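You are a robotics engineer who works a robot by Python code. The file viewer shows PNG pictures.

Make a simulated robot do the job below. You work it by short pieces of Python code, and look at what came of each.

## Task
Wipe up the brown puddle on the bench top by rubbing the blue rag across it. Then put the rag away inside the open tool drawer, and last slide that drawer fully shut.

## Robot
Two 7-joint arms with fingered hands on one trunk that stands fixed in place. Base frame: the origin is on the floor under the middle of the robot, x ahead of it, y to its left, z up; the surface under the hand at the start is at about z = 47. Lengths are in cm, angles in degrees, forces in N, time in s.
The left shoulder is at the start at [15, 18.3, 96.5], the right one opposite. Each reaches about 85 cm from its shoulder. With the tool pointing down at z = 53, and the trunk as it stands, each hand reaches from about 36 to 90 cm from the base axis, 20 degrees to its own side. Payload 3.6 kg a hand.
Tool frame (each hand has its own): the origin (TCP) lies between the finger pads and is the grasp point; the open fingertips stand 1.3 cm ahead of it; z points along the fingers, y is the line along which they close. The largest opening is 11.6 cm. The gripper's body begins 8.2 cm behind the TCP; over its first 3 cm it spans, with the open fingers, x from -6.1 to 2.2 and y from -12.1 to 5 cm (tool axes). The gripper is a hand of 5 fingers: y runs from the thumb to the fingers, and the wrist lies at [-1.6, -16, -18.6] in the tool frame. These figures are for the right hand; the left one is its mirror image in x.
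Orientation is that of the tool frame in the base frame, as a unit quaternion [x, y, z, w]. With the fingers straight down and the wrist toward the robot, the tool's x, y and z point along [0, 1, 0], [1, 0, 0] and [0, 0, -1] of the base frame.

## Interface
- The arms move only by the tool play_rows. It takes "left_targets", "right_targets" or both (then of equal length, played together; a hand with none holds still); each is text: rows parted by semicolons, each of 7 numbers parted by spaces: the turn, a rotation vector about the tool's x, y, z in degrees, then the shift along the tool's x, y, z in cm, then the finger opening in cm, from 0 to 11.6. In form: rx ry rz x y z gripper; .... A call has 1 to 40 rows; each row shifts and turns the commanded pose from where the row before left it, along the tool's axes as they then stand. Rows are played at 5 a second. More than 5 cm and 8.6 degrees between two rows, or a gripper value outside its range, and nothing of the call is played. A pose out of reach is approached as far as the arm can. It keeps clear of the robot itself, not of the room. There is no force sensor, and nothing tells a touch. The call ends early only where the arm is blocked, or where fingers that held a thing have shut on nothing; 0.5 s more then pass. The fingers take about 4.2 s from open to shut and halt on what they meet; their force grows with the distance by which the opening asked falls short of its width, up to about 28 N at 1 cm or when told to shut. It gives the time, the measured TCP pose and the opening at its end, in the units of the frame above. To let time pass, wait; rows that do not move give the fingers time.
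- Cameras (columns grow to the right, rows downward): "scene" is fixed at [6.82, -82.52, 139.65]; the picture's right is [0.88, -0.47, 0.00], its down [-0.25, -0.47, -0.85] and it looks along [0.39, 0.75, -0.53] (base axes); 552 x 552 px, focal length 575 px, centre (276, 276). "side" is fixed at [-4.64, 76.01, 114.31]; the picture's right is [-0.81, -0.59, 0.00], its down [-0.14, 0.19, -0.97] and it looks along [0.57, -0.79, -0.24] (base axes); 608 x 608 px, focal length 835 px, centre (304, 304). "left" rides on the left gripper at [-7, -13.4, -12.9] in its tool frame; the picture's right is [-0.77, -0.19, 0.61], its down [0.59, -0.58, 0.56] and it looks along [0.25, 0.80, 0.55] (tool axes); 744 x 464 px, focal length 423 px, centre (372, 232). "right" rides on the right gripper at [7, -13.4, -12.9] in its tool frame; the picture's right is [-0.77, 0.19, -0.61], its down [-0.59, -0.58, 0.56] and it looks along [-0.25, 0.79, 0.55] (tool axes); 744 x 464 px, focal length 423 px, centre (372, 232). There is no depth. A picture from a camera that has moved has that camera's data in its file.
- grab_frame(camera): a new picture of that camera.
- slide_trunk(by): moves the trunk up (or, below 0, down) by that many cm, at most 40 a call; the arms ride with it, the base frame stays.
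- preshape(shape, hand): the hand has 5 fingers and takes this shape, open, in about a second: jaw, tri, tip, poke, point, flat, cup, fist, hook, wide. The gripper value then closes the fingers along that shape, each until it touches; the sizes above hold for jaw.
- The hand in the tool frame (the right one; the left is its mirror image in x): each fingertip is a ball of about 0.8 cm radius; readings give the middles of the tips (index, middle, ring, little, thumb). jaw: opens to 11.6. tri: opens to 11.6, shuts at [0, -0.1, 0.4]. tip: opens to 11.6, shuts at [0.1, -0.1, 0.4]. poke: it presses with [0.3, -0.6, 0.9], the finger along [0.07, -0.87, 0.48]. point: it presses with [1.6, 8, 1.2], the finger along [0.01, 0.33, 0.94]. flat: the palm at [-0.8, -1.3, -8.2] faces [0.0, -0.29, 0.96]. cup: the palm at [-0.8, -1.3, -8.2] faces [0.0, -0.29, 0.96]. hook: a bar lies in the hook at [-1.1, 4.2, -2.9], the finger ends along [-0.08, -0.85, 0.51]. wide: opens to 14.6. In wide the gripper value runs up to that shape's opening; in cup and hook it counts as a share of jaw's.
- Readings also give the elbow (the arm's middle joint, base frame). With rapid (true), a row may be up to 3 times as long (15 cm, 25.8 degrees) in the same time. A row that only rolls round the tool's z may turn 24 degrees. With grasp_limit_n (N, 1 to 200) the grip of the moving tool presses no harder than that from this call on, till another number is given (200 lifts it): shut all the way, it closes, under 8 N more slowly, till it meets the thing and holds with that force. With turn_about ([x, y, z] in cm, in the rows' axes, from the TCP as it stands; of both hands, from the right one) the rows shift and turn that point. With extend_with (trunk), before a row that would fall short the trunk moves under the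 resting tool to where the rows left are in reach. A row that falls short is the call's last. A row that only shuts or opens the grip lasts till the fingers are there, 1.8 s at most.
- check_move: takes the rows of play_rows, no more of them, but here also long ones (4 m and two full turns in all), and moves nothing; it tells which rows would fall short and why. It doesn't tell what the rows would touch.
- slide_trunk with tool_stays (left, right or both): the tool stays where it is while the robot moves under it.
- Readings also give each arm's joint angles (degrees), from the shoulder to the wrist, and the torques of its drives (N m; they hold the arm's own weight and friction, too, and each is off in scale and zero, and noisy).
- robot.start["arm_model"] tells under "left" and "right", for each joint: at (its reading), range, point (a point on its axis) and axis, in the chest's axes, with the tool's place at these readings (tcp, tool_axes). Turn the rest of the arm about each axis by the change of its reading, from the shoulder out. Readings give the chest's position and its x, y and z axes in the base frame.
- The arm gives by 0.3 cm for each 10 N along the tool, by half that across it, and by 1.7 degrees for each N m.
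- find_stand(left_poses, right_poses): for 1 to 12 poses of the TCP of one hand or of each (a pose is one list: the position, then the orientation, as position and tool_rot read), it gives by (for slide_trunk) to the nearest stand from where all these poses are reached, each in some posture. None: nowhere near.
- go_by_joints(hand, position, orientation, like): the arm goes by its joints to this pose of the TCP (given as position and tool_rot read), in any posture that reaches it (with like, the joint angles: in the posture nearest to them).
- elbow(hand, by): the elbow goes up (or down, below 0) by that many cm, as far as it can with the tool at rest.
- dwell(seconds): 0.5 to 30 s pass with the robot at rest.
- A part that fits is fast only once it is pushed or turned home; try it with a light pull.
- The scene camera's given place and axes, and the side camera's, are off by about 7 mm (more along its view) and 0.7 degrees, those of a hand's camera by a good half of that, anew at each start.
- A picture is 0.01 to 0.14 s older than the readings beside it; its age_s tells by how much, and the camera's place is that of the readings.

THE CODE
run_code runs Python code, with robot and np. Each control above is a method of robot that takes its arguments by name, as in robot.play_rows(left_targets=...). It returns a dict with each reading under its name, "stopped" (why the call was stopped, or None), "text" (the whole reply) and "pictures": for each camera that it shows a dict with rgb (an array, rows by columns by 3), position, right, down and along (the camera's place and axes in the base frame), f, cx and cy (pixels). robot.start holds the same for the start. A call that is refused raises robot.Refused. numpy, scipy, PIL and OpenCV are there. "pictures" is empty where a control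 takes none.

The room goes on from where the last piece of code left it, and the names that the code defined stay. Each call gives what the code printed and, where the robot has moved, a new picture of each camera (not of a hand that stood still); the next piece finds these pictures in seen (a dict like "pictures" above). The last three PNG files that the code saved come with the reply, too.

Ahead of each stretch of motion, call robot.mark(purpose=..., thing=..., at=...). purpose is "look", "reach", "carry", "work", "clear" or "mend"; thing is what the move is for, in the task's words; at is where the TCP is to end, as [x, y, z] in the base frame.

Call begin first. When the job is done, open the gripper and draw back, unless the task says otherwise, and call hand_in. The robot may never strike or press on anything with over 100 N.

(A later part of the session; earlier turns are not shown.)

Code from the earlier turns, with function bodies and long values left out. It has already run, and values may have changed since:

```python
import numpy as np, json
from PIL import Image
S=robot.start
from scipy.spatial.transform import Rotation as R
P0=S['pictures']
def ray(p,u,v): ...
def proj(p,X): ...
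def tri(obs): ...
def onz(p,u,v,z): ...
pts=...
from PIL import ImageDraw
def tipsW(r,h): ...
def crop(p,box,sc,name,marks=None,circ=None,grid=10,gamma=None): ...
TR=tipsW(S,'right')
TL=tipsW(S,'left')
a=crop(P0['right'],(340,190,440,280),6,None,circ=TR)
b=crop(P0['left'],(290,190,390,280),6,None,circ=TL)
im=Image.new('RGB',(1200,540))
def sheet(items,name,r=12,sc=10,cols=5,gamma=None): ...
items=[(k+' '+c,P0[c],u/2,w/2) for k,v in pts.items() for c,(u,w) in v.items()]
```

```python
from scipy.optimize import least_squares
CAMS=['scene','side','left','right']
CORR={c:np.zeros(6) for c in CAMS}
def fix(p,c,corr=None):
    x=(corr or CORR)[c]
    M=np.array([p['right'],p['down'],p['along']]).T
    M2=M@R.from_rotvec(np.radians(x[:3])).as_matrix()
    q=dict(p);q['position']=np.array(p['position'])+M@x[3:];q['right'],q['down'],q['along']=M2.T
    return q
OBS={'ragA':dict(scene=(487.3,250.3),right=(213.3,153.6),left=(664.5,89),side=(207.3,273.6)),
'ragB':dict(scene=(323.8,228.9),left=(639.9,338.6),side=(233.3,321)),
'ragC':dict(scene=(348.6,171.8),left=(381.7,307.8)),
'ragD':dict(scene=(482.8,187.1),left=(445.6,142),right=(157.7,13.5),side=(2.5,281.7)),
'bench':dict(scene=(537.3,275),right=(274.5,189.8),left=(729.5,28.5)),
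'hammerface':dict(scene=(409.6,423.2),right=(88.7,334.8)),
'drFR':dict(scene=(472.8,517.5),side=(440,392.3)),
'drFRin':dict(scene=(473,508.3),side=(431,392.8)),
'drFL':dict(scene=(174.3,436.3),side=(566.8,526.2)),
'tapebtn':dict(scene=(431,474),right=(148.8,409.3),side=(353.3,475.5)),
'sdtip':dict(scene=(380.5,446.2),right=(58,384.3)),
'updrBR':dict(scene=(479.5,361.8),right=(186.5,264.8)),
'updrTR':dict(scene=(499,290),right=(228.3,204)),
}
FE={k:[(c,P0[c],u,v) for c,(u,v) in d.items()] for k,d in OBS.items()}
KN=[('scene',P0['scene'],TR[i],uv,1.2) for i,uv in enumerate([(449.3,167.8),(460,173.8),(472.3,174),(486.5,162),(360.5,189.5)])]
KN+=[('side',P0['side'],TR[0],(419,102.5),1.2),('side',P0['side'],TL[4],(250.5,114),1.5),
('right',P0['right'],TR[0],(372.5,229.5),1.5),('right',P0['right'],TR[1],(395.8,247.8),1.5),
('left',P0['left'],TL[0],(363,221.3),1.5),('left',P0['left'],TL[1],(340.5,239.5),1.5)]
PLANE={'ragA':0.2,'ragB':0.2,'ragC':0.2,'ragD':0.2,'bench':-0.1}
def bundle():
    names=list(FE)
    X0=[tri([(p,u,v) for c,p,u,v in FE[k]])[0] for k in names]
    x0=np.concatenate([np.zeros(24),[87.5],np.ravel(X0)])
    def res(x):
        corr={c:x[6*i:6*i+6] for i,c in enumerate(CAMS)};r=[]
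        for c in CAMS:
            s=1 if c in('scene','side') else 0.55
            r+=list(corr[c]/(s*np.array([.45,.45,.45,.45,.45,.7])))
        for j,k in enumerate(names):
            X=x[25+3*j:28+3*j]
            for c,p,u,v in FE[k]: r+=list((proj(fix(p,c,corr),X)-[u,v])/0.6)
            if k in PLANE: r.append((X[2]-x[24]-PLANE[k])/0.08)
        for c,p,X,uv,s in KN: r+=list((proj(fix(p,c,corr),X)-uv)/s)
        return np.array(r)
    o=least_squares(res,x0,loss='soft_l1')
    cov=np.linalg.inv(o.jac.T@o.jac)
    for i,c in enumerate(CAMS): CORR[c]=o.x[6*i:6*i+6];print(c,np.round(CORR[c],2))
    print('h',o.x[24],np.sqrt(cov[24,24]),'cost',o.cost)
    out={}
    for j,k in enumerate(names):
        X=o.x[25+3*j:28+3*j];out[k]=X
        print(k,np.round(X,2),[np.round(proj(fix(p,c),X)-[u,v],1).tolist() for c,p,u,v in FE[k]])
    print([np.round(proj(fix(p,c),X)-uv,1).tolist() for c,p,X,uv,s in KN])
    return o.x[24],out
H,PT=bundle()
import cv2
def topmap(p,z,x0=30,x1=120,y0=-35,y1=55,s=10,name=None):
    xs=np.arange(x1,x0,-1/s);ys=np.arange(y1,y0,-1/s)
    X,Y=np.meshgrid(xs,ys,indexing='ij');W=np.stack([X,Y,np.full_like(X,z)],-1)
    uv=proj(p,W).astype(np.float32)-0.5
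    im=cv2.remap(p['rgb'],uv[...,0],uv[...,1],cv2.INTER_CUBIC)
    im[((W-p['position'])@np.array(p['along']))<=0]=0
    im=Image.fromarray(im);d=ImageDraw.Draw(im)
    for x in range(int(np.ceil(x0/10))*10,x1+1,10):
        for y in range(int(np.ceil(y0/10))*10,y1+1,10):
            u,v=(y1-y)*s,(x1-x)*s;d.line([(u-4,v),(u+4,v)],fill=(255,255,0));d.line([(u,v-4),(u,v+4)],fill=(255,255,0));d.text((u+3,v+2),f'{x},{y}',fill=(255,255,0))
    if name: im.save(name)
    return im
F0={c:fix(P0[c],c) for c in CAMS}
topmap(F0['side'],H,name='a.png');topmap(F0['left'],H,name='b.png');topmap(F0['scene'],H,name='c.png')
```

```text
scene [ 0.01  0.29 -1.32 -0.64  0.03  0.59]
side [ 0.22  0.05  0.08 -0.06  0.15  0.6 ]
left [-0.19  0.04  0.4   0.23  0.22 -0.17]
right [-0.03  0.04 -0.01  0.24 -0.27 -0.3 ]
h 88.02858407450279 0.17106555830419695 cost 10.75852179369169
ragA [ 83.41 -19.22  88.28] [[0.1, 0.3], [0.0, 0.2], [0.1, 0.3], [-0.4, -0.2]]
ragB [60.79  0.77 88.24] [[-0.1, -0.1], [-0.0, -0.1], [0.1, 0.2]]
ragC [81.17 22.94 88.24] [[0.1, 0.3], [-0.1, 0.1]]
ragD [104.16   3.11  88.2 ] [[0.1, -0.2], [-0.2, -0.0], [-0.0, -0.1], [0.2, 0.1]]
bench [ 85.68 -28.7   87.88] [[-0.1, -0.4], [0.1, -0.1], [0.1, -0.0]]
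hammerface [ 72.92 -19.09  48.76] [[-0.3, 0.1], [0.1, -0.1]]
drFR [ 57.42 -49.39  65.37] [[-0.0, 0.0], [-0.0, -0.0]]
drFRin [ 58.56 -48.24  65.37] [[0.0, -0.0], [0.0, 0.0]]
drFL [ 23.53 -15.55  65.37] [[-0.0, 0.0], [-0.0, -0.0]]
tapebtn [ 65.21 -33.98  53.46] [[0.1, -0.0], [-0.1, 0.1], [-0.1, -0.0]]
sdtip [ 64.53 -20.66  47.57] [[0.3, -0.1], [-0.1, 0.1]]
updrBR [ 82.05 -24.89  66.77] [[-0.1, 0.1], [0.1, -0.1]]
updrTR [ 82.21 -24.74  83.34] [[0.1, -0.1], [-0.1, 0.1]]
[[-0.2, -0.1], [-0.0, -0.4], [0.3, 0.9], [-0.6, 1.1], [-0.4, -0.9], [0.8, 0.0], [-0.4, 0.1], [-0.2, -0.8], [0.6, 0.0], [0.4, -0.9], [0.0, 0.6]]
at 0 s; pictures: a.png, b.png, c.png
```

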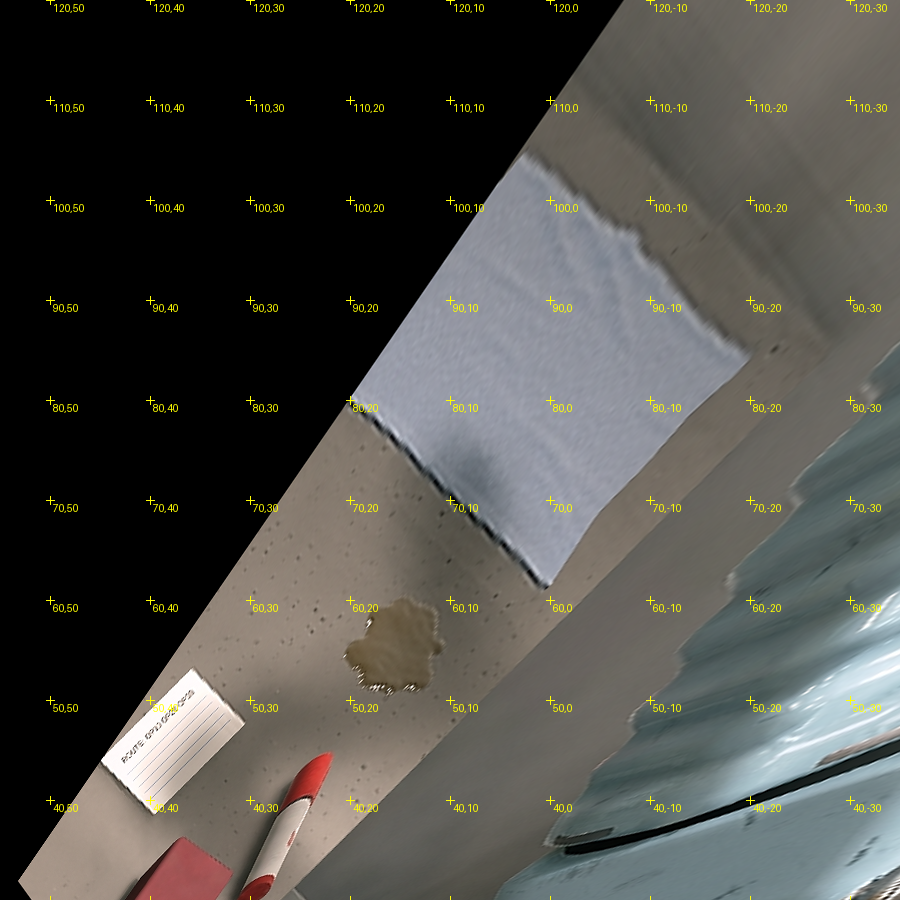

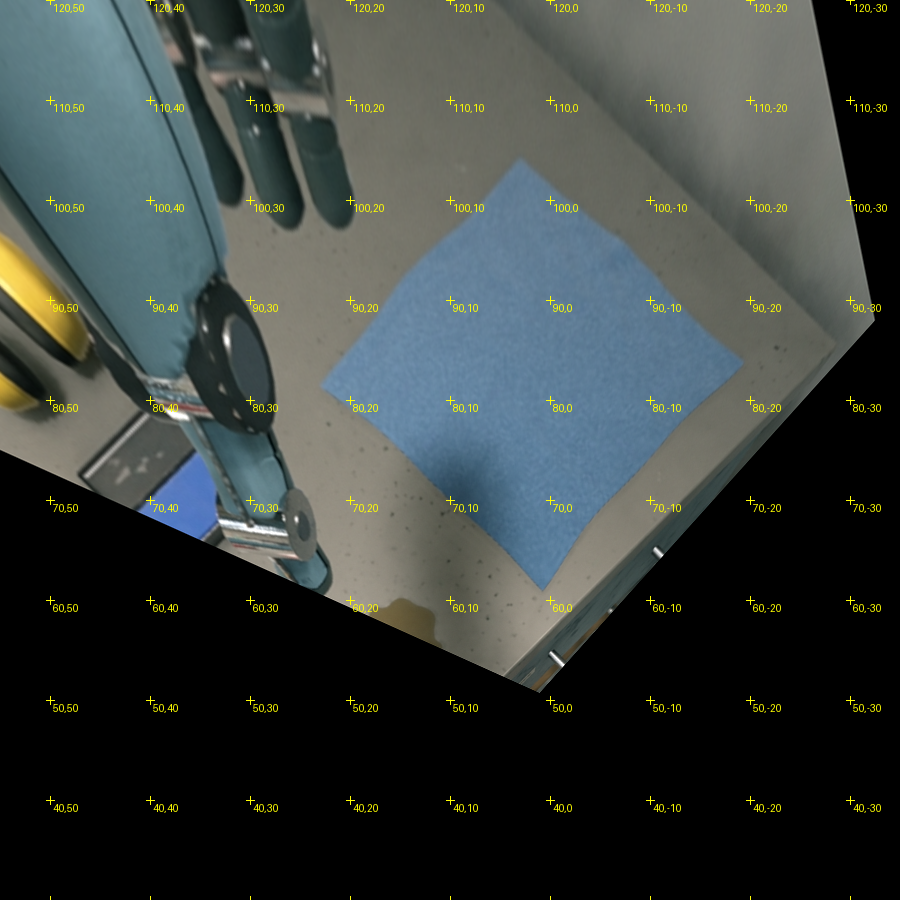

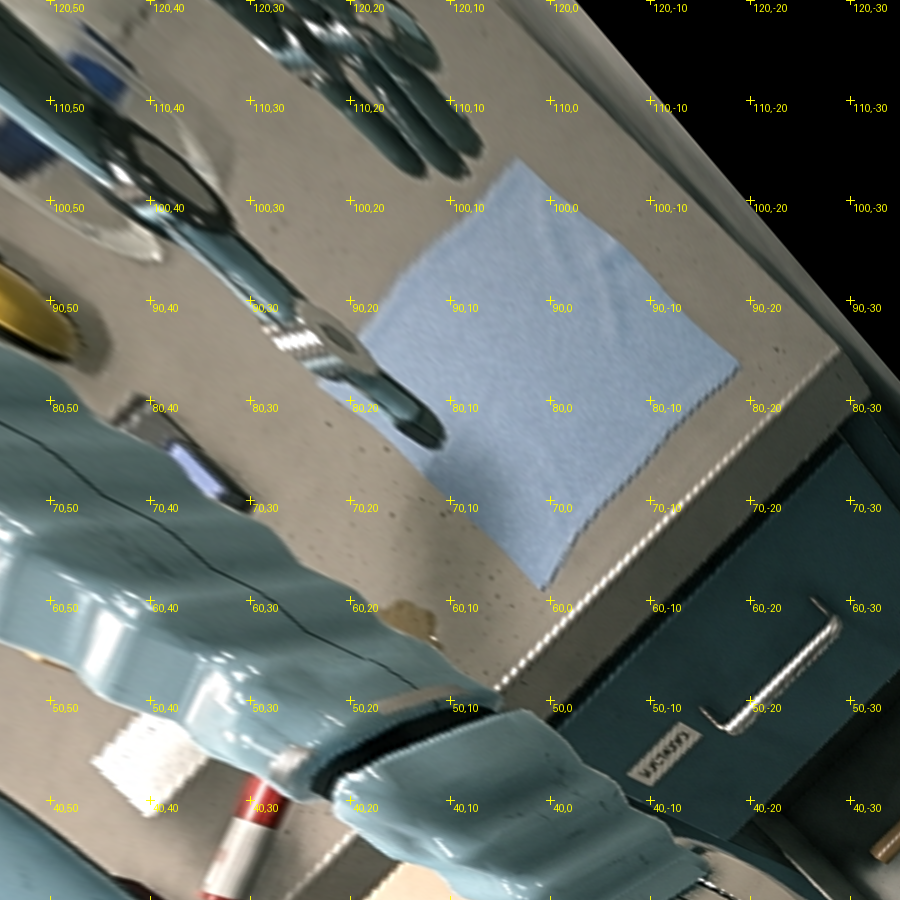

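```python
from scipy.interpolate import PchipInterpolator, CubicSpline
q2=np.sqrt(.5)
def B(u,n,z): return np.array([q2*(u+n),q2*(n-u),z])
def UN(X):
    X=np.array(X,float);return np.stack([q2*(X[...,0]-X[...,1]),q2*(X[...,0]+X[...,1]),X[...,2]],-1)
DOWN=R.from_matrix(np.array([[0,1,0],[1,0,0],[0,0,-1.]]).T)
def ori(yaw,pitch=0,roll=0):
    # pitch>0 : fingers tip forward
    return R.from_euler('z',yaw,degrees=True)*R.from_euler('y',-pitch,degrees=True)*R.from_euler('x',roll,degrees=True)*DOWN
def rows_from(p0,r0,poses):
    out=[];p=np.array(p0,float);r=r0
    for P,Rr,g in poses:
        rv=np.degrees((r.inv()*Rr).as_rotvec());t=r.inv().apply(np.array(P)-p)
        out.append(' '.join(f'{x:.4f}' for x in [*rv,*t,g]));p=np.array(P,float);r=Rr
    return '; '.join(out)
def pose(r,h='right'): return np.array(r[h+'_position'],float),R.from_quat(r[h+'_tool_rot'])
for k in PT: print(k,np.round(UN(PT[k]),1))
for nm,c,u,v,z in [('markertip','side',216,406,H+1),('markerend','side',286,462,H+1),('card1','side',122,418,H),('card2','side',29,422,H),('padcorner','scene',292,170,H),('padfar','scene',308,150,H),
   ('pudL','side',139,358,H),('pudR','side',229,359,H),('pudfar','side',183,345,H),('pudnear','side',183,375,H),('pudnear2','side',150,374,H),('railL','side',368,600,58)]:
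    print(nm,np.round(UN(onz(F0[c],u,v,z)),1))
p,r=pose(S)
G=B(49.5,58.5,89.3)
test=[(G+[0,0,8],ori(25),10),(G,ori(25),10),(B(24,50,89.3),ori(35),0),(B(50,25,108),ori(35),0),(B(50,24,57),ori(35),0)]
c=robot.check_move(right_targets=rows_from(p,r,test));print(c)
print(robot.find_stand(right_poses=[[*P,*Rr.as_quat()] for P,Rr,g in test]))
```

```text
ragA [72.6 45.4 88.3]
ragB [42.4 43.5 88.2]
ragC [41.2 73.6 88.2]
ragD [71.4 75.9 88.2]
bench [80.9 40.3 87.9]
hammerface [65.1 38.1 48.8]
drFR [75.5  5.7 65.4]
drFRin [75.5  7.3 65.4]
drFL [27.6  5.6 65.4]
tapebtn [70.1 22.1 53.5]
sdtip [60.2 31.  47.6]
updrBR [75.6 40.4 66.8]
updrTR [75.6 40.6 83.3]
markertip [11.  47.4 89. ]
markerend [-1.3 43.  89. ]
card1 [12.1 55.3 88. ]
card2 [12.4 63.  88. ]
padcorner [28.2 70.6 88. ]
padfar [28.2 85.2 88. ]
pudL [29.5 54.4 88. ]
pudR [27.6 45.1 88. ]
pudfar [33.7 49.8 88. ]
pudnear [23. 50. 88.]
pudnear2 [23.8 53.2 88. ]
railL [27.6 29.6 58. ]
{'stopped': None, 'text': 'right hand would fall short: row 1, 2, 3, 4 (row 1: joint 2 at its end (1 is at the shoulder); short by 20.4 cm and 10.0 degrees; another posture of the arm reaches the last pose; with extend_with the robot looks for a place from which the rows are in reach)\nright fingertips at the last pose, as now bent (base frame): [[57.3, -13.9, 56.5], [58.4, -15.4, 56.5], [59.4, -16.9, 57.0], [60.3, -18.2, 59.0], [46.9, -22.2, 56.6]]', 'right hand would fall short': 'row 1, 2, 3, 4 (row 1: joint 2 at its end (1 is at the shoulder); short by 20.4 cm and 10.0 degrees; another posture of the arm reaches the last pose; with extend_with the robot looks for a place from which the rows are in reach)', 'right fingertips at the last pose, as now bent (base frame)': [[57.3, -13.9, 56.5], [58.4, -15.4, 56.5], [59.4, -16.9, 57.0], [60.3, -18.2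, 59.0], [46.9, -22.2, 56.6]], 'pictures': {}}
{'stopped': None, 'text': 'by: 0.0', 'by': 0.0, 'pictures': {}}
at 0 s; pictures: scene, side
```

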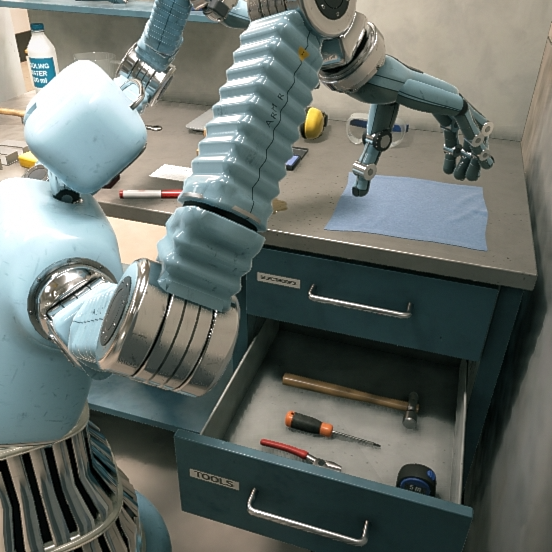

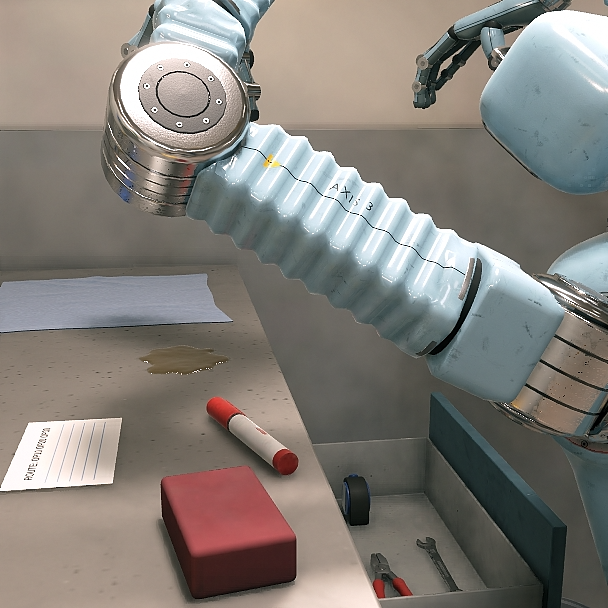

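```python
AM=S['arm_model']
def fk(h,q,chest):
    m=AM[h];cp,ca=chest
    Rm=np.eye(3);t=np.zeros(3);pts=[]
    for i in range(7):
        a=np.array(m['axis'][i]);a=a/np.linalg.norm(a);pt=np.array(m['point'][i])
        pts.append(Rm@pt+t)
        Ri=R.from_rotvec(a*np.radians(q[i]-m['at'][i])).as_matrix()
        t=Rm@(pt-Ri@pt)+t;Rm=Rm@Ri
    C=np.array(ca).T
    return cp+C@(Rm@np.array(m['tcp'])+t),R.from_matrix(C@Rm@np.array(m['tool_axes']).T),np.array([cp+C@x for x in pts])
def chest(r): return np.array(r['chest position']),np.array(r['chest axes'])
def ik(h,P,Rr,ch,q0,w=0.003,ez=None):
    lo,hi=np.array(AM[h]['range']).T
    def f(q):
        p,r,pts=fk(h,q,ch)
        e=[*(p-P),*(np.degrees((r.inv()*Rr).as_rotvec())*0.5),*(w*(q-q0))]
        if ez is not None: e.append(0.1*(pts[3][2]-ez))
        return e
    o=least_squares(f,np.clip(q0,lo+.1,hi-.1),bounds=(lo,hi))
    p,r,pts=fk(h,o.x,ch)
    return o.x,np.linalg.norm(p-P),pts
ch0=chest(S)
print(fk('right',S['right_joint angles'],ch0)[2].round(1))
qn=np.array([70,30,0,70,60,-30,0.])
for ez in(85,95,105):
  print('ez',ez)
  for P,Rr,g in test:
    q,e,pts=ik('right',P,Rr,ch0,qn,ez=ez);print(q.round(0),round(e,2),'elbow',pts[3].round(0),UN(pts[3]).round(0),'wrist',pts[5].round(0))
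for alt in ([(np.array([58,-30,98.]),ori(5),11.6)],[(np.array([65,-30,100.]),ori(5),11.6)],[(np.array([52,-30,90.]),ori(5),11.6)],[(np.array([70,-22,100.]),ori(15),11.6)]):
    print(robot.check_move(right_targets=rows_from(p,r,alt+test))['text'])
pl,rl=pose(S,'left')
testL=[(G+[0,0,8],ori(-10),10),(G,ori(-10),10),(B(24,50,89.3),ori(-10),0),(B(50,25,108),ori(-30),0),(B(50,24,60),ori(-45),0)]
print(robot.check_move(left_targets=rows_from(pl,rl,testL))['text'])
```

```text
[[ 12.5 -12.4  94. ]
 [ 13.9 -19.1  94. ]
 [ 14.1 -27.3  98.4]
 [ 16.2 -45.4 110.9]
 [ 21.3 -44.4 119. ]
 [ 32.2 -36.7 133.4]
 [ 36.3 -36.7 129.7]]
ez 85
[106.   3.  12.  64.   6. -97.  -2.] 0.11 elbow [45. -9. 94.] [38. 26. 94.] wrist [ 62.  -2. 116.]
[ 94.   3.   6.  72.  10. -94.   0.] 0.02 elbow [ 44. -10.  87.] [38. 24. 87.] wrist [ 63.  -2. 108.]
[  91.    4.  -27.  111.   28. -115.   39.] 0.0 elbow [ 43. -10.  85.] [37. 24. 85.] wrist [ 40.   8. 108.]
[  98.   64.    2.  104.   88. -115.   23.] 0.14 elbow [ 39. -39. 100.] [ 55.  -0. 100.] wrist [ 41. -28. 126.]
[ 27.  77. -35. 123.  38. -29.  31.] 0.0 elbow [ 21. -48.  85.] [ 49. -20.  85.] wrist [ 40. -29.  76.]
ez 95
[106.  16.  -9.  63.  28. -93.  11.] 0.0 elbow [ 46. -14.  95.] [42. 23. 95.] wrist [ 63.  -2. 116.]
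[103.  32. -41.  73.  51. -76.  29.] 0.0 elbow [ 46. -22.  95.] [48. 17. 95.] wrist [ 63.  -2. 108.]
[106.  25. -47. 112.  51. -97.  61.] 0.0 elbow [ 46. -17.  95.] [45. 21. 95.] wrist [ 40.   8. 108.]
[  98.   64.    2.  104.   88. -115.   23.] 0.05 elbow [ 39. -39. 100.] [ 55.  -0. 100.] wrist [ 41. -28. 127.]
[ 66.  88. -85. 124.  -1. -22.  82.] 0.01 elbow [ 27. -48.  93.] [ 53. -15.  93.] wrist [ 40. -29.  76.]
ez 105
[121.  39. -60.  64.  72. -70.  30.] 0.0 elbow [ 45. -22. 105.] [ 47.  16. 105.] wrist [ 63.  -2. 116.]
[121.  43. -79.  74.  76. -56.  40.] 0.0 elbow [ 45. -24. 105.] [ 49.  14. 105.] wrist [ 63.  -2. 108.]
[122.  36. -66. 113.  63. -79.  73.] 0.0 elbow [ 45. -20. 105.] [ 46.  17. 105.] wrist [ 40.   8. 108.]
[105.  86. -23. 104. 104. -92.  20.] 0.0 elbow [ 31. -44. 105.] [ 53. -10. 105.] wrist [ 41. -28. 127.]
[ 114.   75. -147.  123.  -43.  -33.  139.] 0.03 elbow [ 36. -41. 101.] [ 55.  -4. 101.] wrist [ 40. -29.  76.]
right hand would fall short: row 2, 3, 4, 5 (row 2: joint 2 at its end (1 is at the shoulder); short by 17.7 cm and 9.0 degrees; another posture of the arm reaches the last pose; with extend_with the robot looks for a place from which the rows are in reach)
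right fingertips at the last pose, as now bent (base frame): [[57.3, -13.9, 56.5], [58.4, -15.4, 56.5], [59.4, -16.9, 57.0], [60.3, -18.2, 59.0], [46.9, -22.2, 56.6]]
right hand would fall short: row 2, 3, 4, 5 (row 2: joint 2 at its end (1 is at the shoulder); short by 19.9 cm and 10.0 degrees; another posture of the arm reaches the last pose; with extend_with the robot looks for a place from which the rows are in reach)
right fingertips at the last pose, as now bent (base frame): [[57.3, -13.9, 56.5], [58.4, -15.4, 56.5], [59.4, -16.9, 57.0], [60.3, -18.2, 59.0], [46.9, -22.2, 56.6]]
every row is in reach
right fingertips at the last pose, as now bent (base frame): [[57.3, -13.9, 56.5], [58.4, -15.4, 56.5], [59.4, -16.9, 57.0], [60.3, -18.2, 59.0], [46.9, -22.2, 56.6]]
right hand would fall short: row 2, 3, 4, 5 (row 2: joint 2 at its end (1 is at the shoulder); short by 21.1 cm and 8.0 degrees; another posture of the arm reaches the last pose; with extend_with the robot looks for a place from which the rows are in reach)
right fingertips at the last pose, as now bent (base frame): [[57.3, -13.9, 56.5], [58.4, -15.4, 56.5], [59.4, -16.9, 57.0], [60.3, -18.2, 59.0], [46.9, -22.2, 56.6]]
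every row is in reach
left fingertips at the last pose, as now bent (base frame): [[56.1, -23.6, 59.5], [57.5, -22.3, 59.5], [58.8, -21.0, 60.0], [59.9, -19.9, 62.0], [47.4, -13.6, 59.6]]
at 0 s; pictures: scene, side
```

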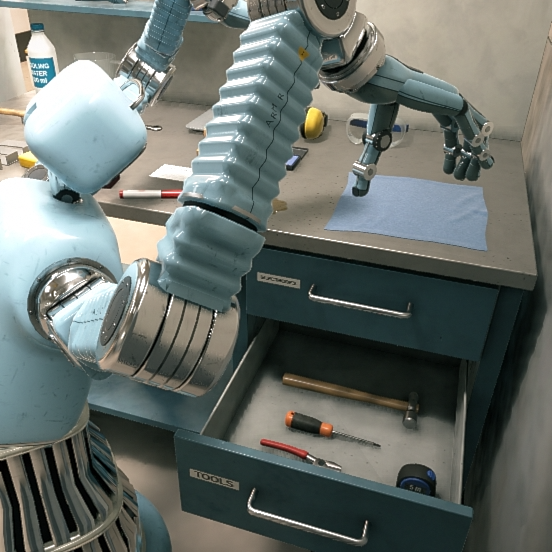

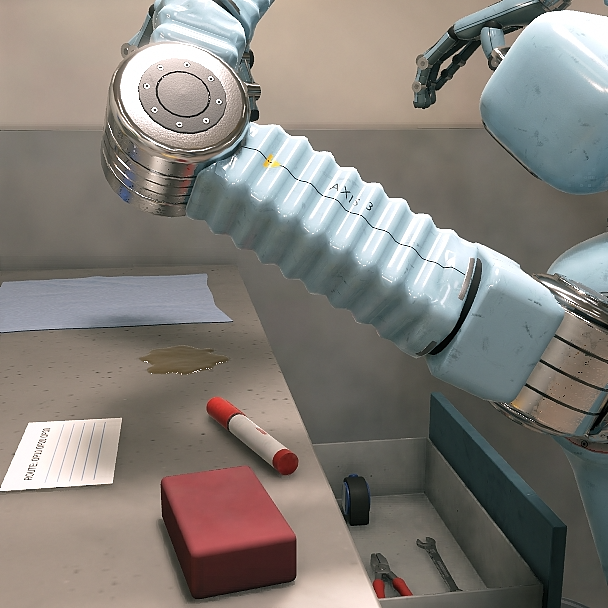

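```python
def pl7(P,Rr): return [float(x) for x in [*P,*Rr.as_quat()]]
for z in (160,170,175,180,185,190,200):
    hp=pl7([45,25,z],ori(0,100))
    a=robot.find_stand(left_poses=[hp])['by']
    out=[]
    for d in (-6,-3,0,3,6):
        out.append(robot.find_stand(left_poses=[hp],right_poses=[pl7(G+d*np.array([.94,.34,0]),ori(25))]).get('by'))
    print(z,a,out)
```

```text
160 0.0 [0.0, 0.0, 0.0, 0.0, None]
170 10.0 [10.0, 10.0, 10.0, 0.0, None]
175 20.0 [20.0, 20.0, 10.0, None, None]
180 30.0 [20.0, 20.0, None, None, None]
185 30.0 [30.0, 20.0, None, None, None]
190 40.0 [30.0, None, None, None, None]
200 50.0 [None, None, None, None, None]
at 0 s; pictures: scene, side
```

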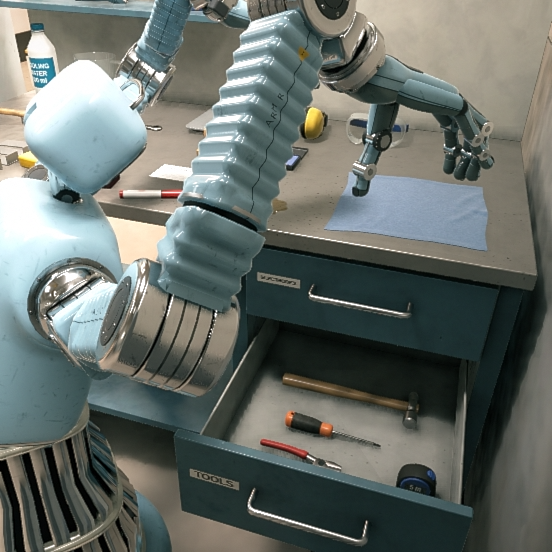

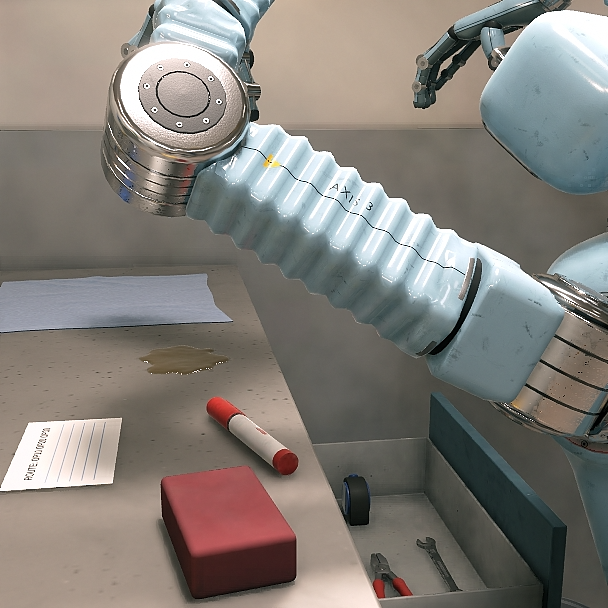

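```python
G=B(49.5,55.5,89.3)
robot.mark(purpose='reach',thing='blue rag',at=[float(x) for x in G])
r1=robot.slide_trunk(by=12,tool_stays='right')
print(r1['text'])
p,r=pose(r1)
test=[(G+[-2,-2,7],ori(25),10),(G,ori(25),10),(B(24,50,89.3),ori(30),0),(B(50,25,108),ori(35),0),(B(50,24,57),ori(35),0)]
print(robot.check_move(right_targets=rows_from(p,r,test))['text'])
```

```text
t: 2.5
left_position: [55.99, 10.84, 125.43]
left_tool_rot: [0.709, 0.706, 0.0, 0.001]
left_finger_gap: 11.61
left_shape: jaw
left_fingertips: [[-0.91, 6.65, 0.45], [0.97, 6.63, 0.52], [2.77, 6.59, -0.02], [4.44, 6.6, -1.98], [0.01, -6.75, 0.38]]
left_joint angles: [117.1, 54.7, -34.7, 90.2, 67.9, -114.8, 50.0]
left_joint torques: [14.56, 3.07, 5.2, -0.86, -1.11, 0.87, 0.06]
left_elbow: [35.46, 31.37, 122.61]
right_position: [48.32, -35.13, 114.54]
right_tool_rot: [0.707, 0.707, -0.001, 0.0]
right_finger_gap: 11.62
right_shape: jaw
right_fingertips: [[0.91, 6.64, 0.52], [-0.99, 6.59, 0.52], [-2.89, 6.6, 0.0], [-4.4, 6.57, -1.94], [0.01, -6.71, 0.43]]
right_joint angles: [32.1, 100.9, 27.4, 109.1, 92.6, -88.1, 30.9]
right_joint torques: [7.42, 12.56, 6.3, -3.02, -0.58, 1.41, -0.08]
right_elbow: [14.47, -49.4, 114.86]
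trunk travel left (down, up): [-26.0, 50.3]
chest position: [6.18, 0.0, 106.79]
chest axes: [[0.9793, 0.0001, -0.2025], [-0.0001, 1.0, 0.0002], [0.2025, -0.0002, 0.9793]]
every row is in reach
right fingertips at the last pose, as now bent (base frame): [[57.2, -13.8, 56.7], [58.3, -15.3, 56.7], [59.3, -16.8, 57.2], [60.2, -18.1, 59.2], [46.8, -22.2, 56.8]]
at 3 s; pictures: scene, left, side
```

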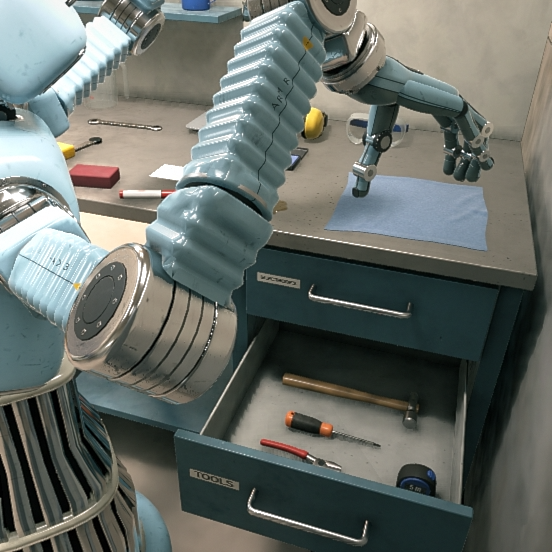

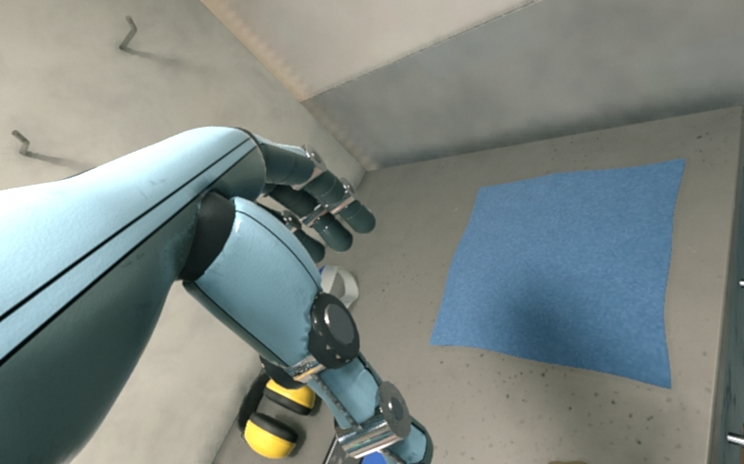

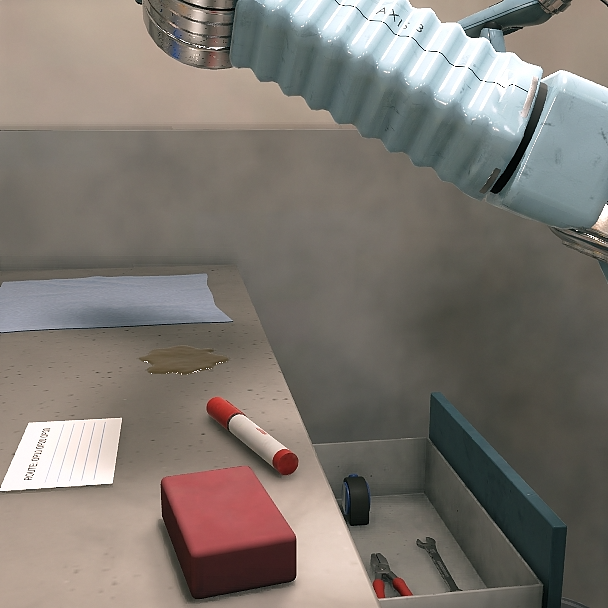

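```python
def smooth(p0,r0,g0,wps,v=3.5,w=6.0,nmin=3,ramp=0.3):
    Ps=np.array([p0]+[x[0] for x in wps],float);Rs=[r0]+[x[1] for x in wps];gs=np.array([g0]+[x[2] for x in wps],float)
    rv=np.array([(x*r0.inv()).as_rotvec() for x in Rs])
    d=[max(np.linalg.norm(Ps[i+1]-Ps[i])/v,np.degrees((Rs[i].inv()*Rs[i+1]).magnitude())/w,1e-3) for i in range(len(wps))]
    s=np.concatenate([[0],np.cumsum(d)])
    fp=PchipInterpolator(s,UN(Ps));fr=PchipInterpolator(s,rv);fg=PchipInterpolator(s,gs)
    n=max(nmin,int(np.ceil(s[-1]/(1-ramp))))
    t=(np.arange(n)+.5)/n;vel=np.minimum(1,np.minimum(t,1-t)/max(ramp,1e-6));ss=np.cumsum(vel)/vel.sum()*s[-1]
    return [(B(*fp(x)),R.from_rotvec(fr(x))*r0,float(np.clip(fg(x),0,11.6))) for x in ss]
CMD=dict(p=p,r=r,g=11.6);LOG=[]
def brief(o):
    P,Rr=pose(o)
    print('t',o['t'],'stopped',o['stopped'],'| un',UN(P).round(2),'err',(P-CMD['p']).round(2),'roterr',np.degrees((CMD['r'].inv()*Rr).as_rotvec()).round(2),'gap',o['right_finger_gap'])
    print(' q',o['right_joint angles'],'tau',o['right_joint torques'],'elbow un',UN(o['right_elbow']).round(0),'chest',o['chest position'])
    print(' tips',o['right_fingertips'],'tipz',tipsW(o,'right')[:,2].round(2))
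def play(poses,check=True,**kw):
    for i in range(0,len(poses),40):
        part=poses[i:i+40]
        rows=rows_from(CMD['p'],CMD['r'],part)
        if check:
            c=robot.check_move(right_targets=rows)['text']
            if 'every row' not in c: print('NOT PLAYED',c);return None
        o=robot.play_rows(right_targets=rows,**kw)
        CMD.update(p=np.array(part[-1][0],float),r=part[-1][1],g=part[-1][2]);LOG.append(o);brief(o)
        if o['stopped']: print(o['text']);break
    return o
def go(wps,v=3.5,w=6.0,nmin=3,ramp=0.3,**kw): return play(smooth(CMD['p'],CMD['r'],CMD['g'],wps,v,w,nmin,ramp),**kw)
P1=dict(seen)
o=go([(G+[-4,-5,9],ori(22),9.5),(G+[0,0,2.0],ori(25),9.5)],v=4)
```

```text
NOT PLAYED right hand would fall short: row 11, 12, 13, 14, 15, 16, 17, 18, 19 (row 11: joint 2 at its end (1 is at the shoulder); short by 1.0 cm and 0.0 degrees; another posture of the arm reaches the last pose; with extend_with the robot looks for a place from which the rows are in reach)
right fingertips at the last pose, as now bent (base frame): [[79.8, 7.9, 91.1], [80.6, 6.2, 91.1], [81.4, 4.6, 91.6], [82.0, 3.1, 93.6], [68.1, 1.5, 91.1]]
at 3 s; pictures: scene, side
```

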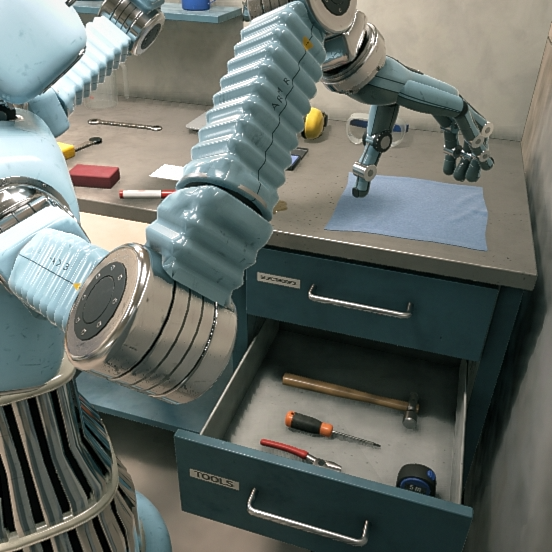

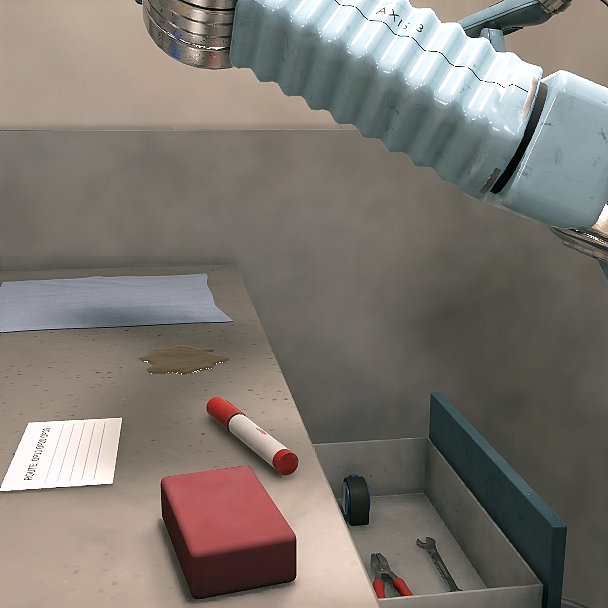

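```python
ch1=chest(r1);q1=np.array(r1['right_joint angles'])
for via in ([55,-27,104],[58,-22,101],[62,-16,100],[60,-24,100]):
    ps=smooth(CMD['p'],CMD['r'],11.6,[(np.array(via,float),ori(12),10.5),(G+[-2.5,-3.5,5],ori(23),9.5),(G+[0,0,2.0],ori(25),9.5)],v=4)
    print(via,robot.check_move(right_targets=rows_from(CMD['p'],CMD['r'],ps))['text'][:150])
for ez in (100,105,110):
    q,e,pts=ik('right',G+[0,0,4],ori(25),ch1,qn,ez=ez);print(q.round(0),round(e,2),UN(pts[3]).round(0))
    if ez==105:
        qlike=q
        for s in np.linspace(0,1,9):
            P,Rr,pts=fk('right',q1+(q-q1)*s,ch1);print('   ',UN(P).round(1),Rr.apply([0,0,1]).round(2),UN(pts[3]).round(0))
```

```text
[55, -27, 104] every row is in reach
right fingertips at the last pose, as now bent (base frame): [[79.8, 7.9, 91.0], [80.6, 6.2, 91.0], [81.3, 4.6, 91.5], [82.0, 3.
[58, -22, 101] right hand would fall short: row 13, 14, 15, 16, 17, 18, 19 (row 13: joint 2 at its end (1 is at the shoulder); short by 3.9 cm and 1.0 degrees; anoth
[62, -16, 100] right hand would fall short: row 12, 13, 14, 15, 16, 17, 18, 19 (row 12: joint 1, 2 at its end (1 is at the shoulder); short by 3.0 cm and 2.0 degrees
[60, -24, 100] right hand would fall short: row 13, 14, 15, 16, 17, 18, 19, 20 (row 13: joint 1, 2 at its end (1 is at the shoulder); short by 4.0 cm and 1.0 degrees
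[ 82.  24. -31.  71.  40. -72.  20.] 0.0 [ 44.  14. 100.]
[ 89.  33. -51.  71.  54. -63.  30.] 0.0 [ 46.  12. 105.]
    [ 59.    9.4 114.7] [-0. -0. -1.] [ 45. -25. 114.]
    [ 62.9  11.7 111.9] [ 0.01  0.14 -0.99] [ 47. -23. 111.]
    [ 65.7  15.7 108.3] [ 0.01  0.25 -0.97] [ 49. -20. 107.]
    [ 66.9  21.3 104.5] [-0.02  0.31 -0.95] [ 50. -15. 104.]
    [ 66.3  28.1 101. ] [-0.05  0.33 -0.94] [ 51. -10. 103.]
    [64.  35.5 98. ] [-0.08  0.31 -0.95] [ 51.  -5. 102.]
    [60.1 42.9 95.7] [-0.1   0.24 -0.97] [ 51.   1. 102.]
    [55.1 49.6 94.1] [-0.07  0.13 -0.99] [ 49.   7. 103.]
    [49.5 55.5 93.3] [-0.  0. -1.] [ 46.  12. 105.]
[ 98.  38. -69.  71.  65. -53.  37.] 0.0 [ 47.  11. 110.]
at 3 s; pictures: scene, side
```

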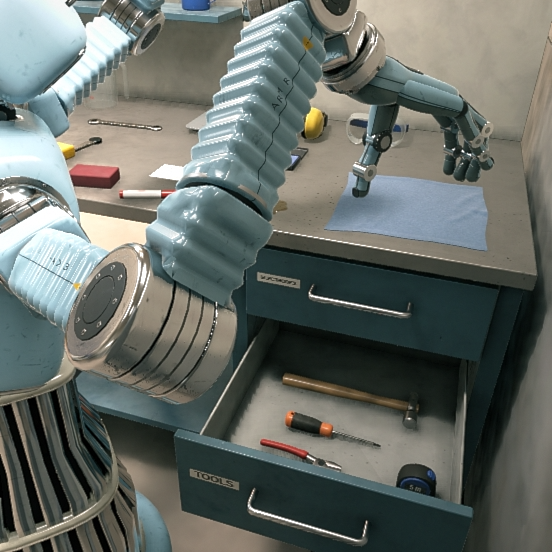

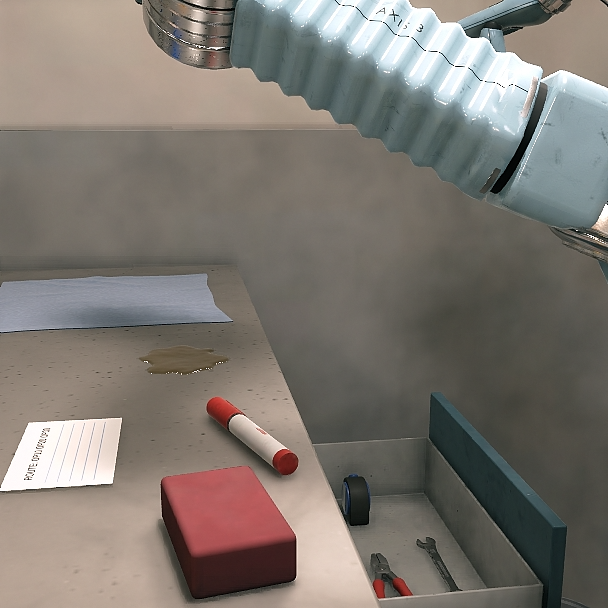

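```python
A=G+[0,0,6.5]
o=robot.go_by_joints(hand='right',position=[float(x) for x in A],orientation=[float(x) for x in ori(25).as_quat()],like=[float(x) for x in qlike])
CMD.update(p=A,r=ori(25),g=11.6);LOG.append(o);brief(o)
if not o['stopped'] and np.linalg.norm(pose(o)[0]-A)<0.6:
    o=go([(G+[0,0,1.3],ori(25),9.5)],v=2,nmin=4)
```

```text
t 5.7 stopped None | un [49.49 55.59 95.82] err [0.05 0.07 0.02] roterr [-0.04  0.16  0.09] gap 11.62
 q [91.8, 33.3, -49.8, 70.1, 55.5, -64.8, 28.9] tau [19.94, 6.45, 7.25, 1.78, -0.54, 1.34, -0.01] elbow un [ 46.  12. 106.] chest [6.09, -0.04, 106.69]
 tips [[0.91, 6.64, 0.52], [-0.99, 6.59, 0.52], [-2.89, 6.6, 0.0], [-4.4, 6.57, -1.94], [0.01, -6.71, 0.43]] tipz [95.31 95.3  95.82 97.75 95.39]
t 7.0 stopped None | un [49.38 55.56 90.63] err [-0.04  0.13  0.03] roterr [-0.13  0.22  0.09] gap 9.82
 q [86.7, 32.5, -51.1, 71.5, 51.5, -61.0, 30.7] tau [19.25, 5.39, 7.31, 1.98, -0.53, 1.35, -0.07] elbow un [ 46.  12. 103.] chest [6.08, -0.04, 106.69]
 tips [[0.78, 5.34, 0.49], [-1.02, 5.7, 0.48], [-2.65, 5.57, 0.06], [-4.42, 5.89, -1.59], [0.08, -5.44, 0.52]] tipz [90.16 90.16 90.57 92.22 90.1 ]
at 7 s; pictures: scene, right, side
```

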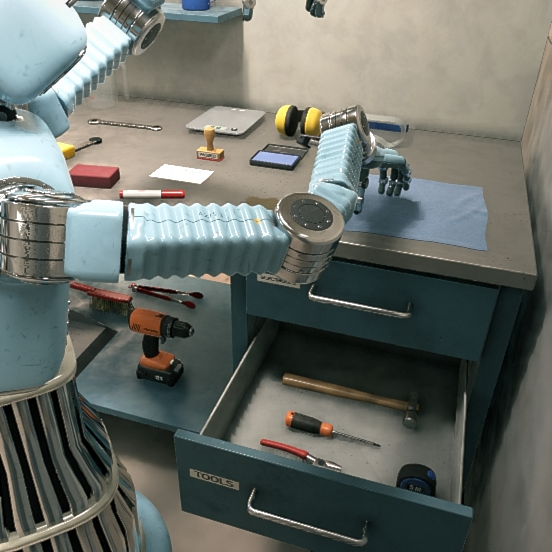

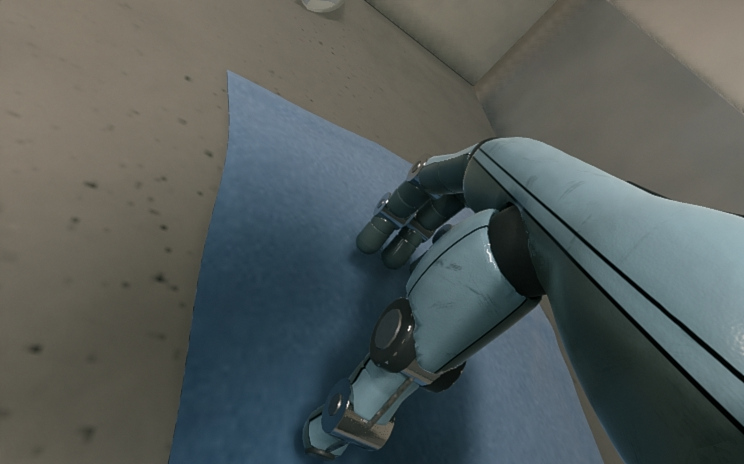

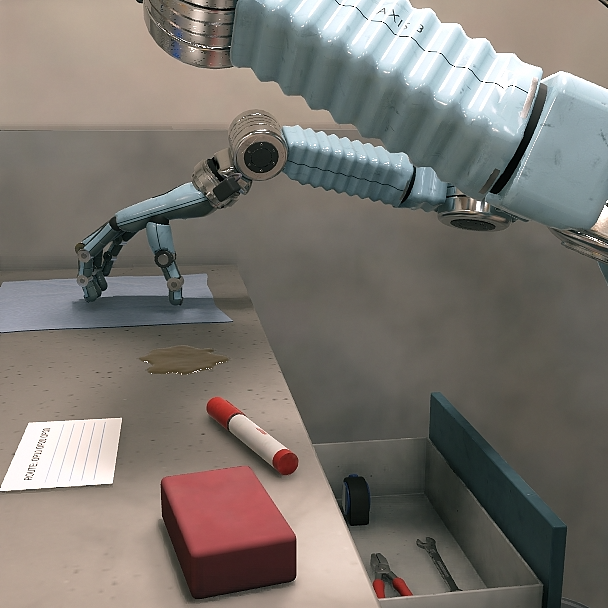

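```python
P2=dict(seen);o2=o;T2=tipsW(o2,'right')
a=topmap(fix(P2['right'],'right'),H,58,88,0,30,20);b=topmap(F0['left'],H,58,88,0,30,20)
im=Image.new('RGB',(1200,600));im.paste(a,(0,0));im.paste(b,(600,0));im.save('a.png')
crop(fix(P2['side'],'side'),(65,260,200,320),9,'b.png',circ=T2)
crop(fix(P2['scene'],'scene'),(340,160,420,225),10,'c.png',circ=T2)
print(proj(fix(P2['right'],'right'),PT['ragC']))
```

```text
[230.34127371  72.25154016]
at 7 s; pictures: a.png, b.png, c.png
```

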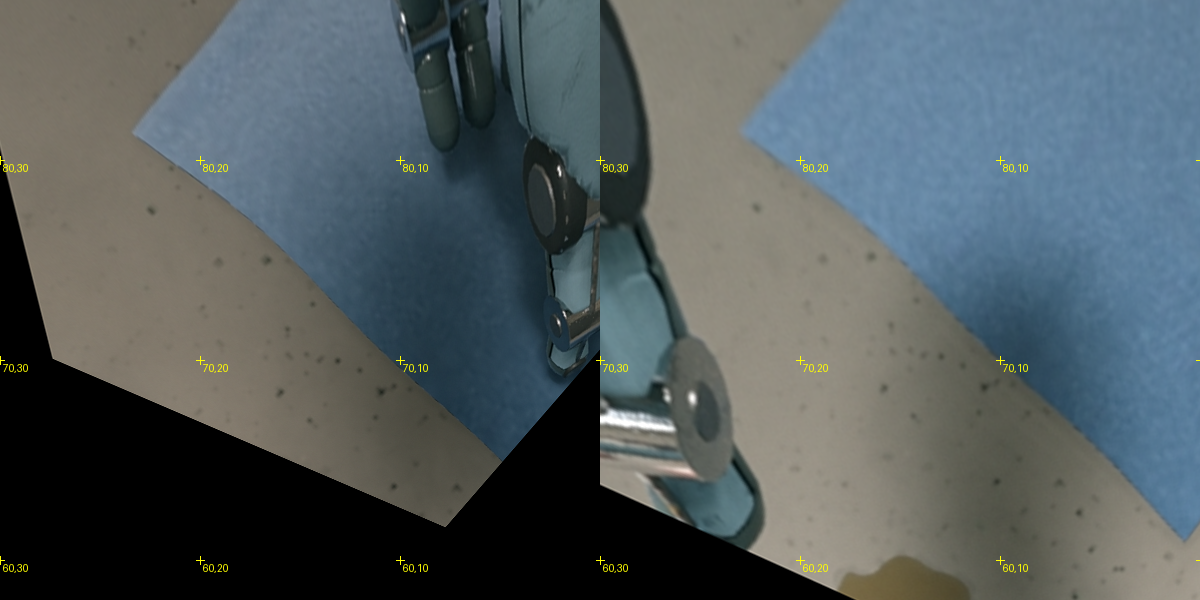

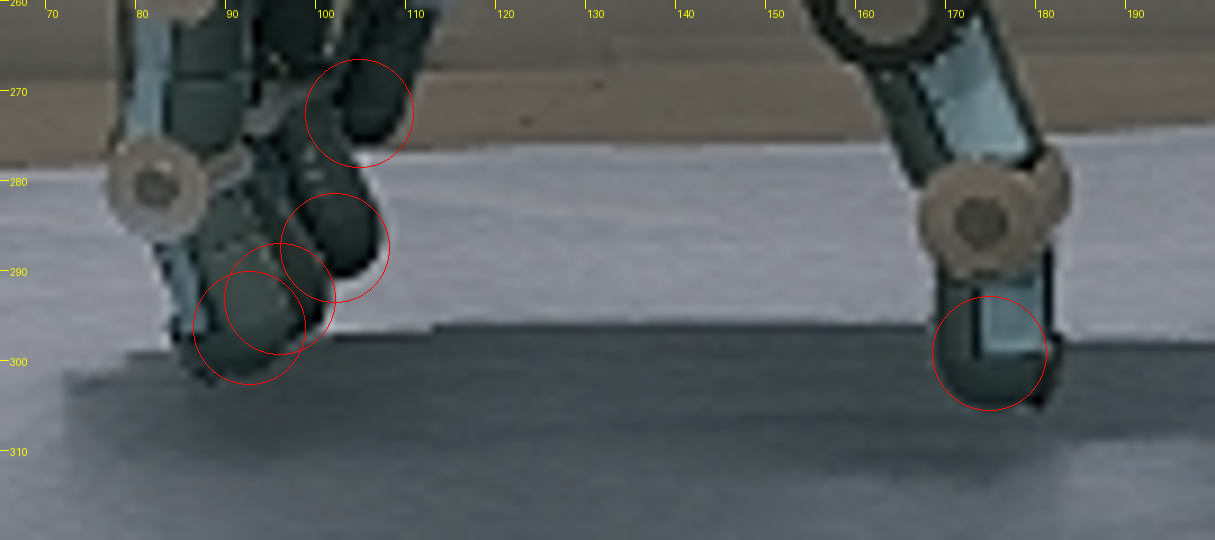

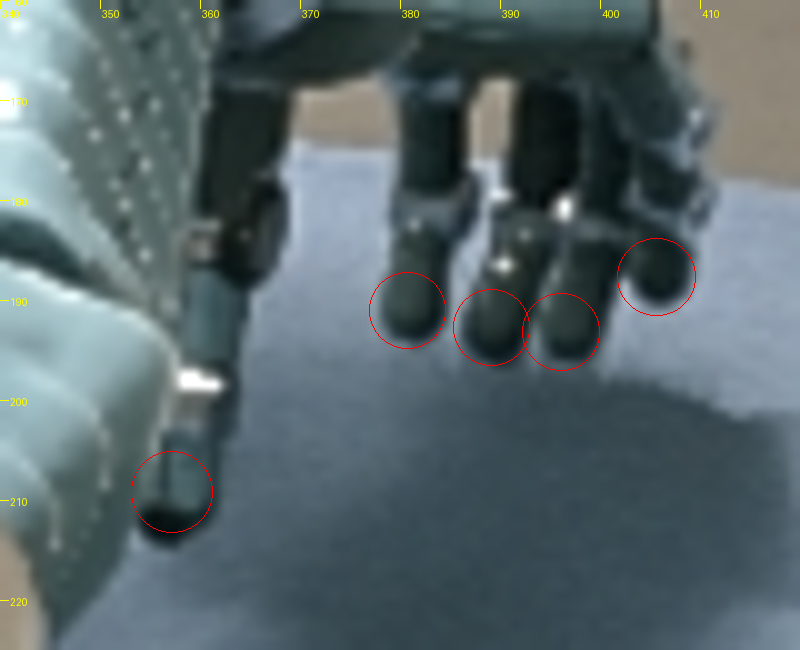

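```python
o=go([(B(49.5,55.5,89.2),ori(25),9.5)],v=0.7,nmin=3)
```

```text
t 8.0 stopped None | un [49.39 55.56 89.39] err [-0.04  0.12  0.19] roterr [-0.35  0.09  0.09] gap 9.48
 q [85.3, 32.2, -51.4, 71.7, 50.3, -59.8, 31.0] tau [17.44, 5.92, 6.51, 1.92, -0.45, 0.99, -0.04] elbow un [ 46.  11. 102.] chest [6.06, -0.04, 106.69]
 tips [[0.94, 5.5, 0.57], [-0.99, 5.5, 0.4], [-2.65, 5.57, 0.06], [-4.42, 5.89, -1.59], [-0.05, -5.5, 0.5]] tipz [88.86 89.02 89.36 91.01 88.86]
at 8 s; pictures: scene, right, side
```

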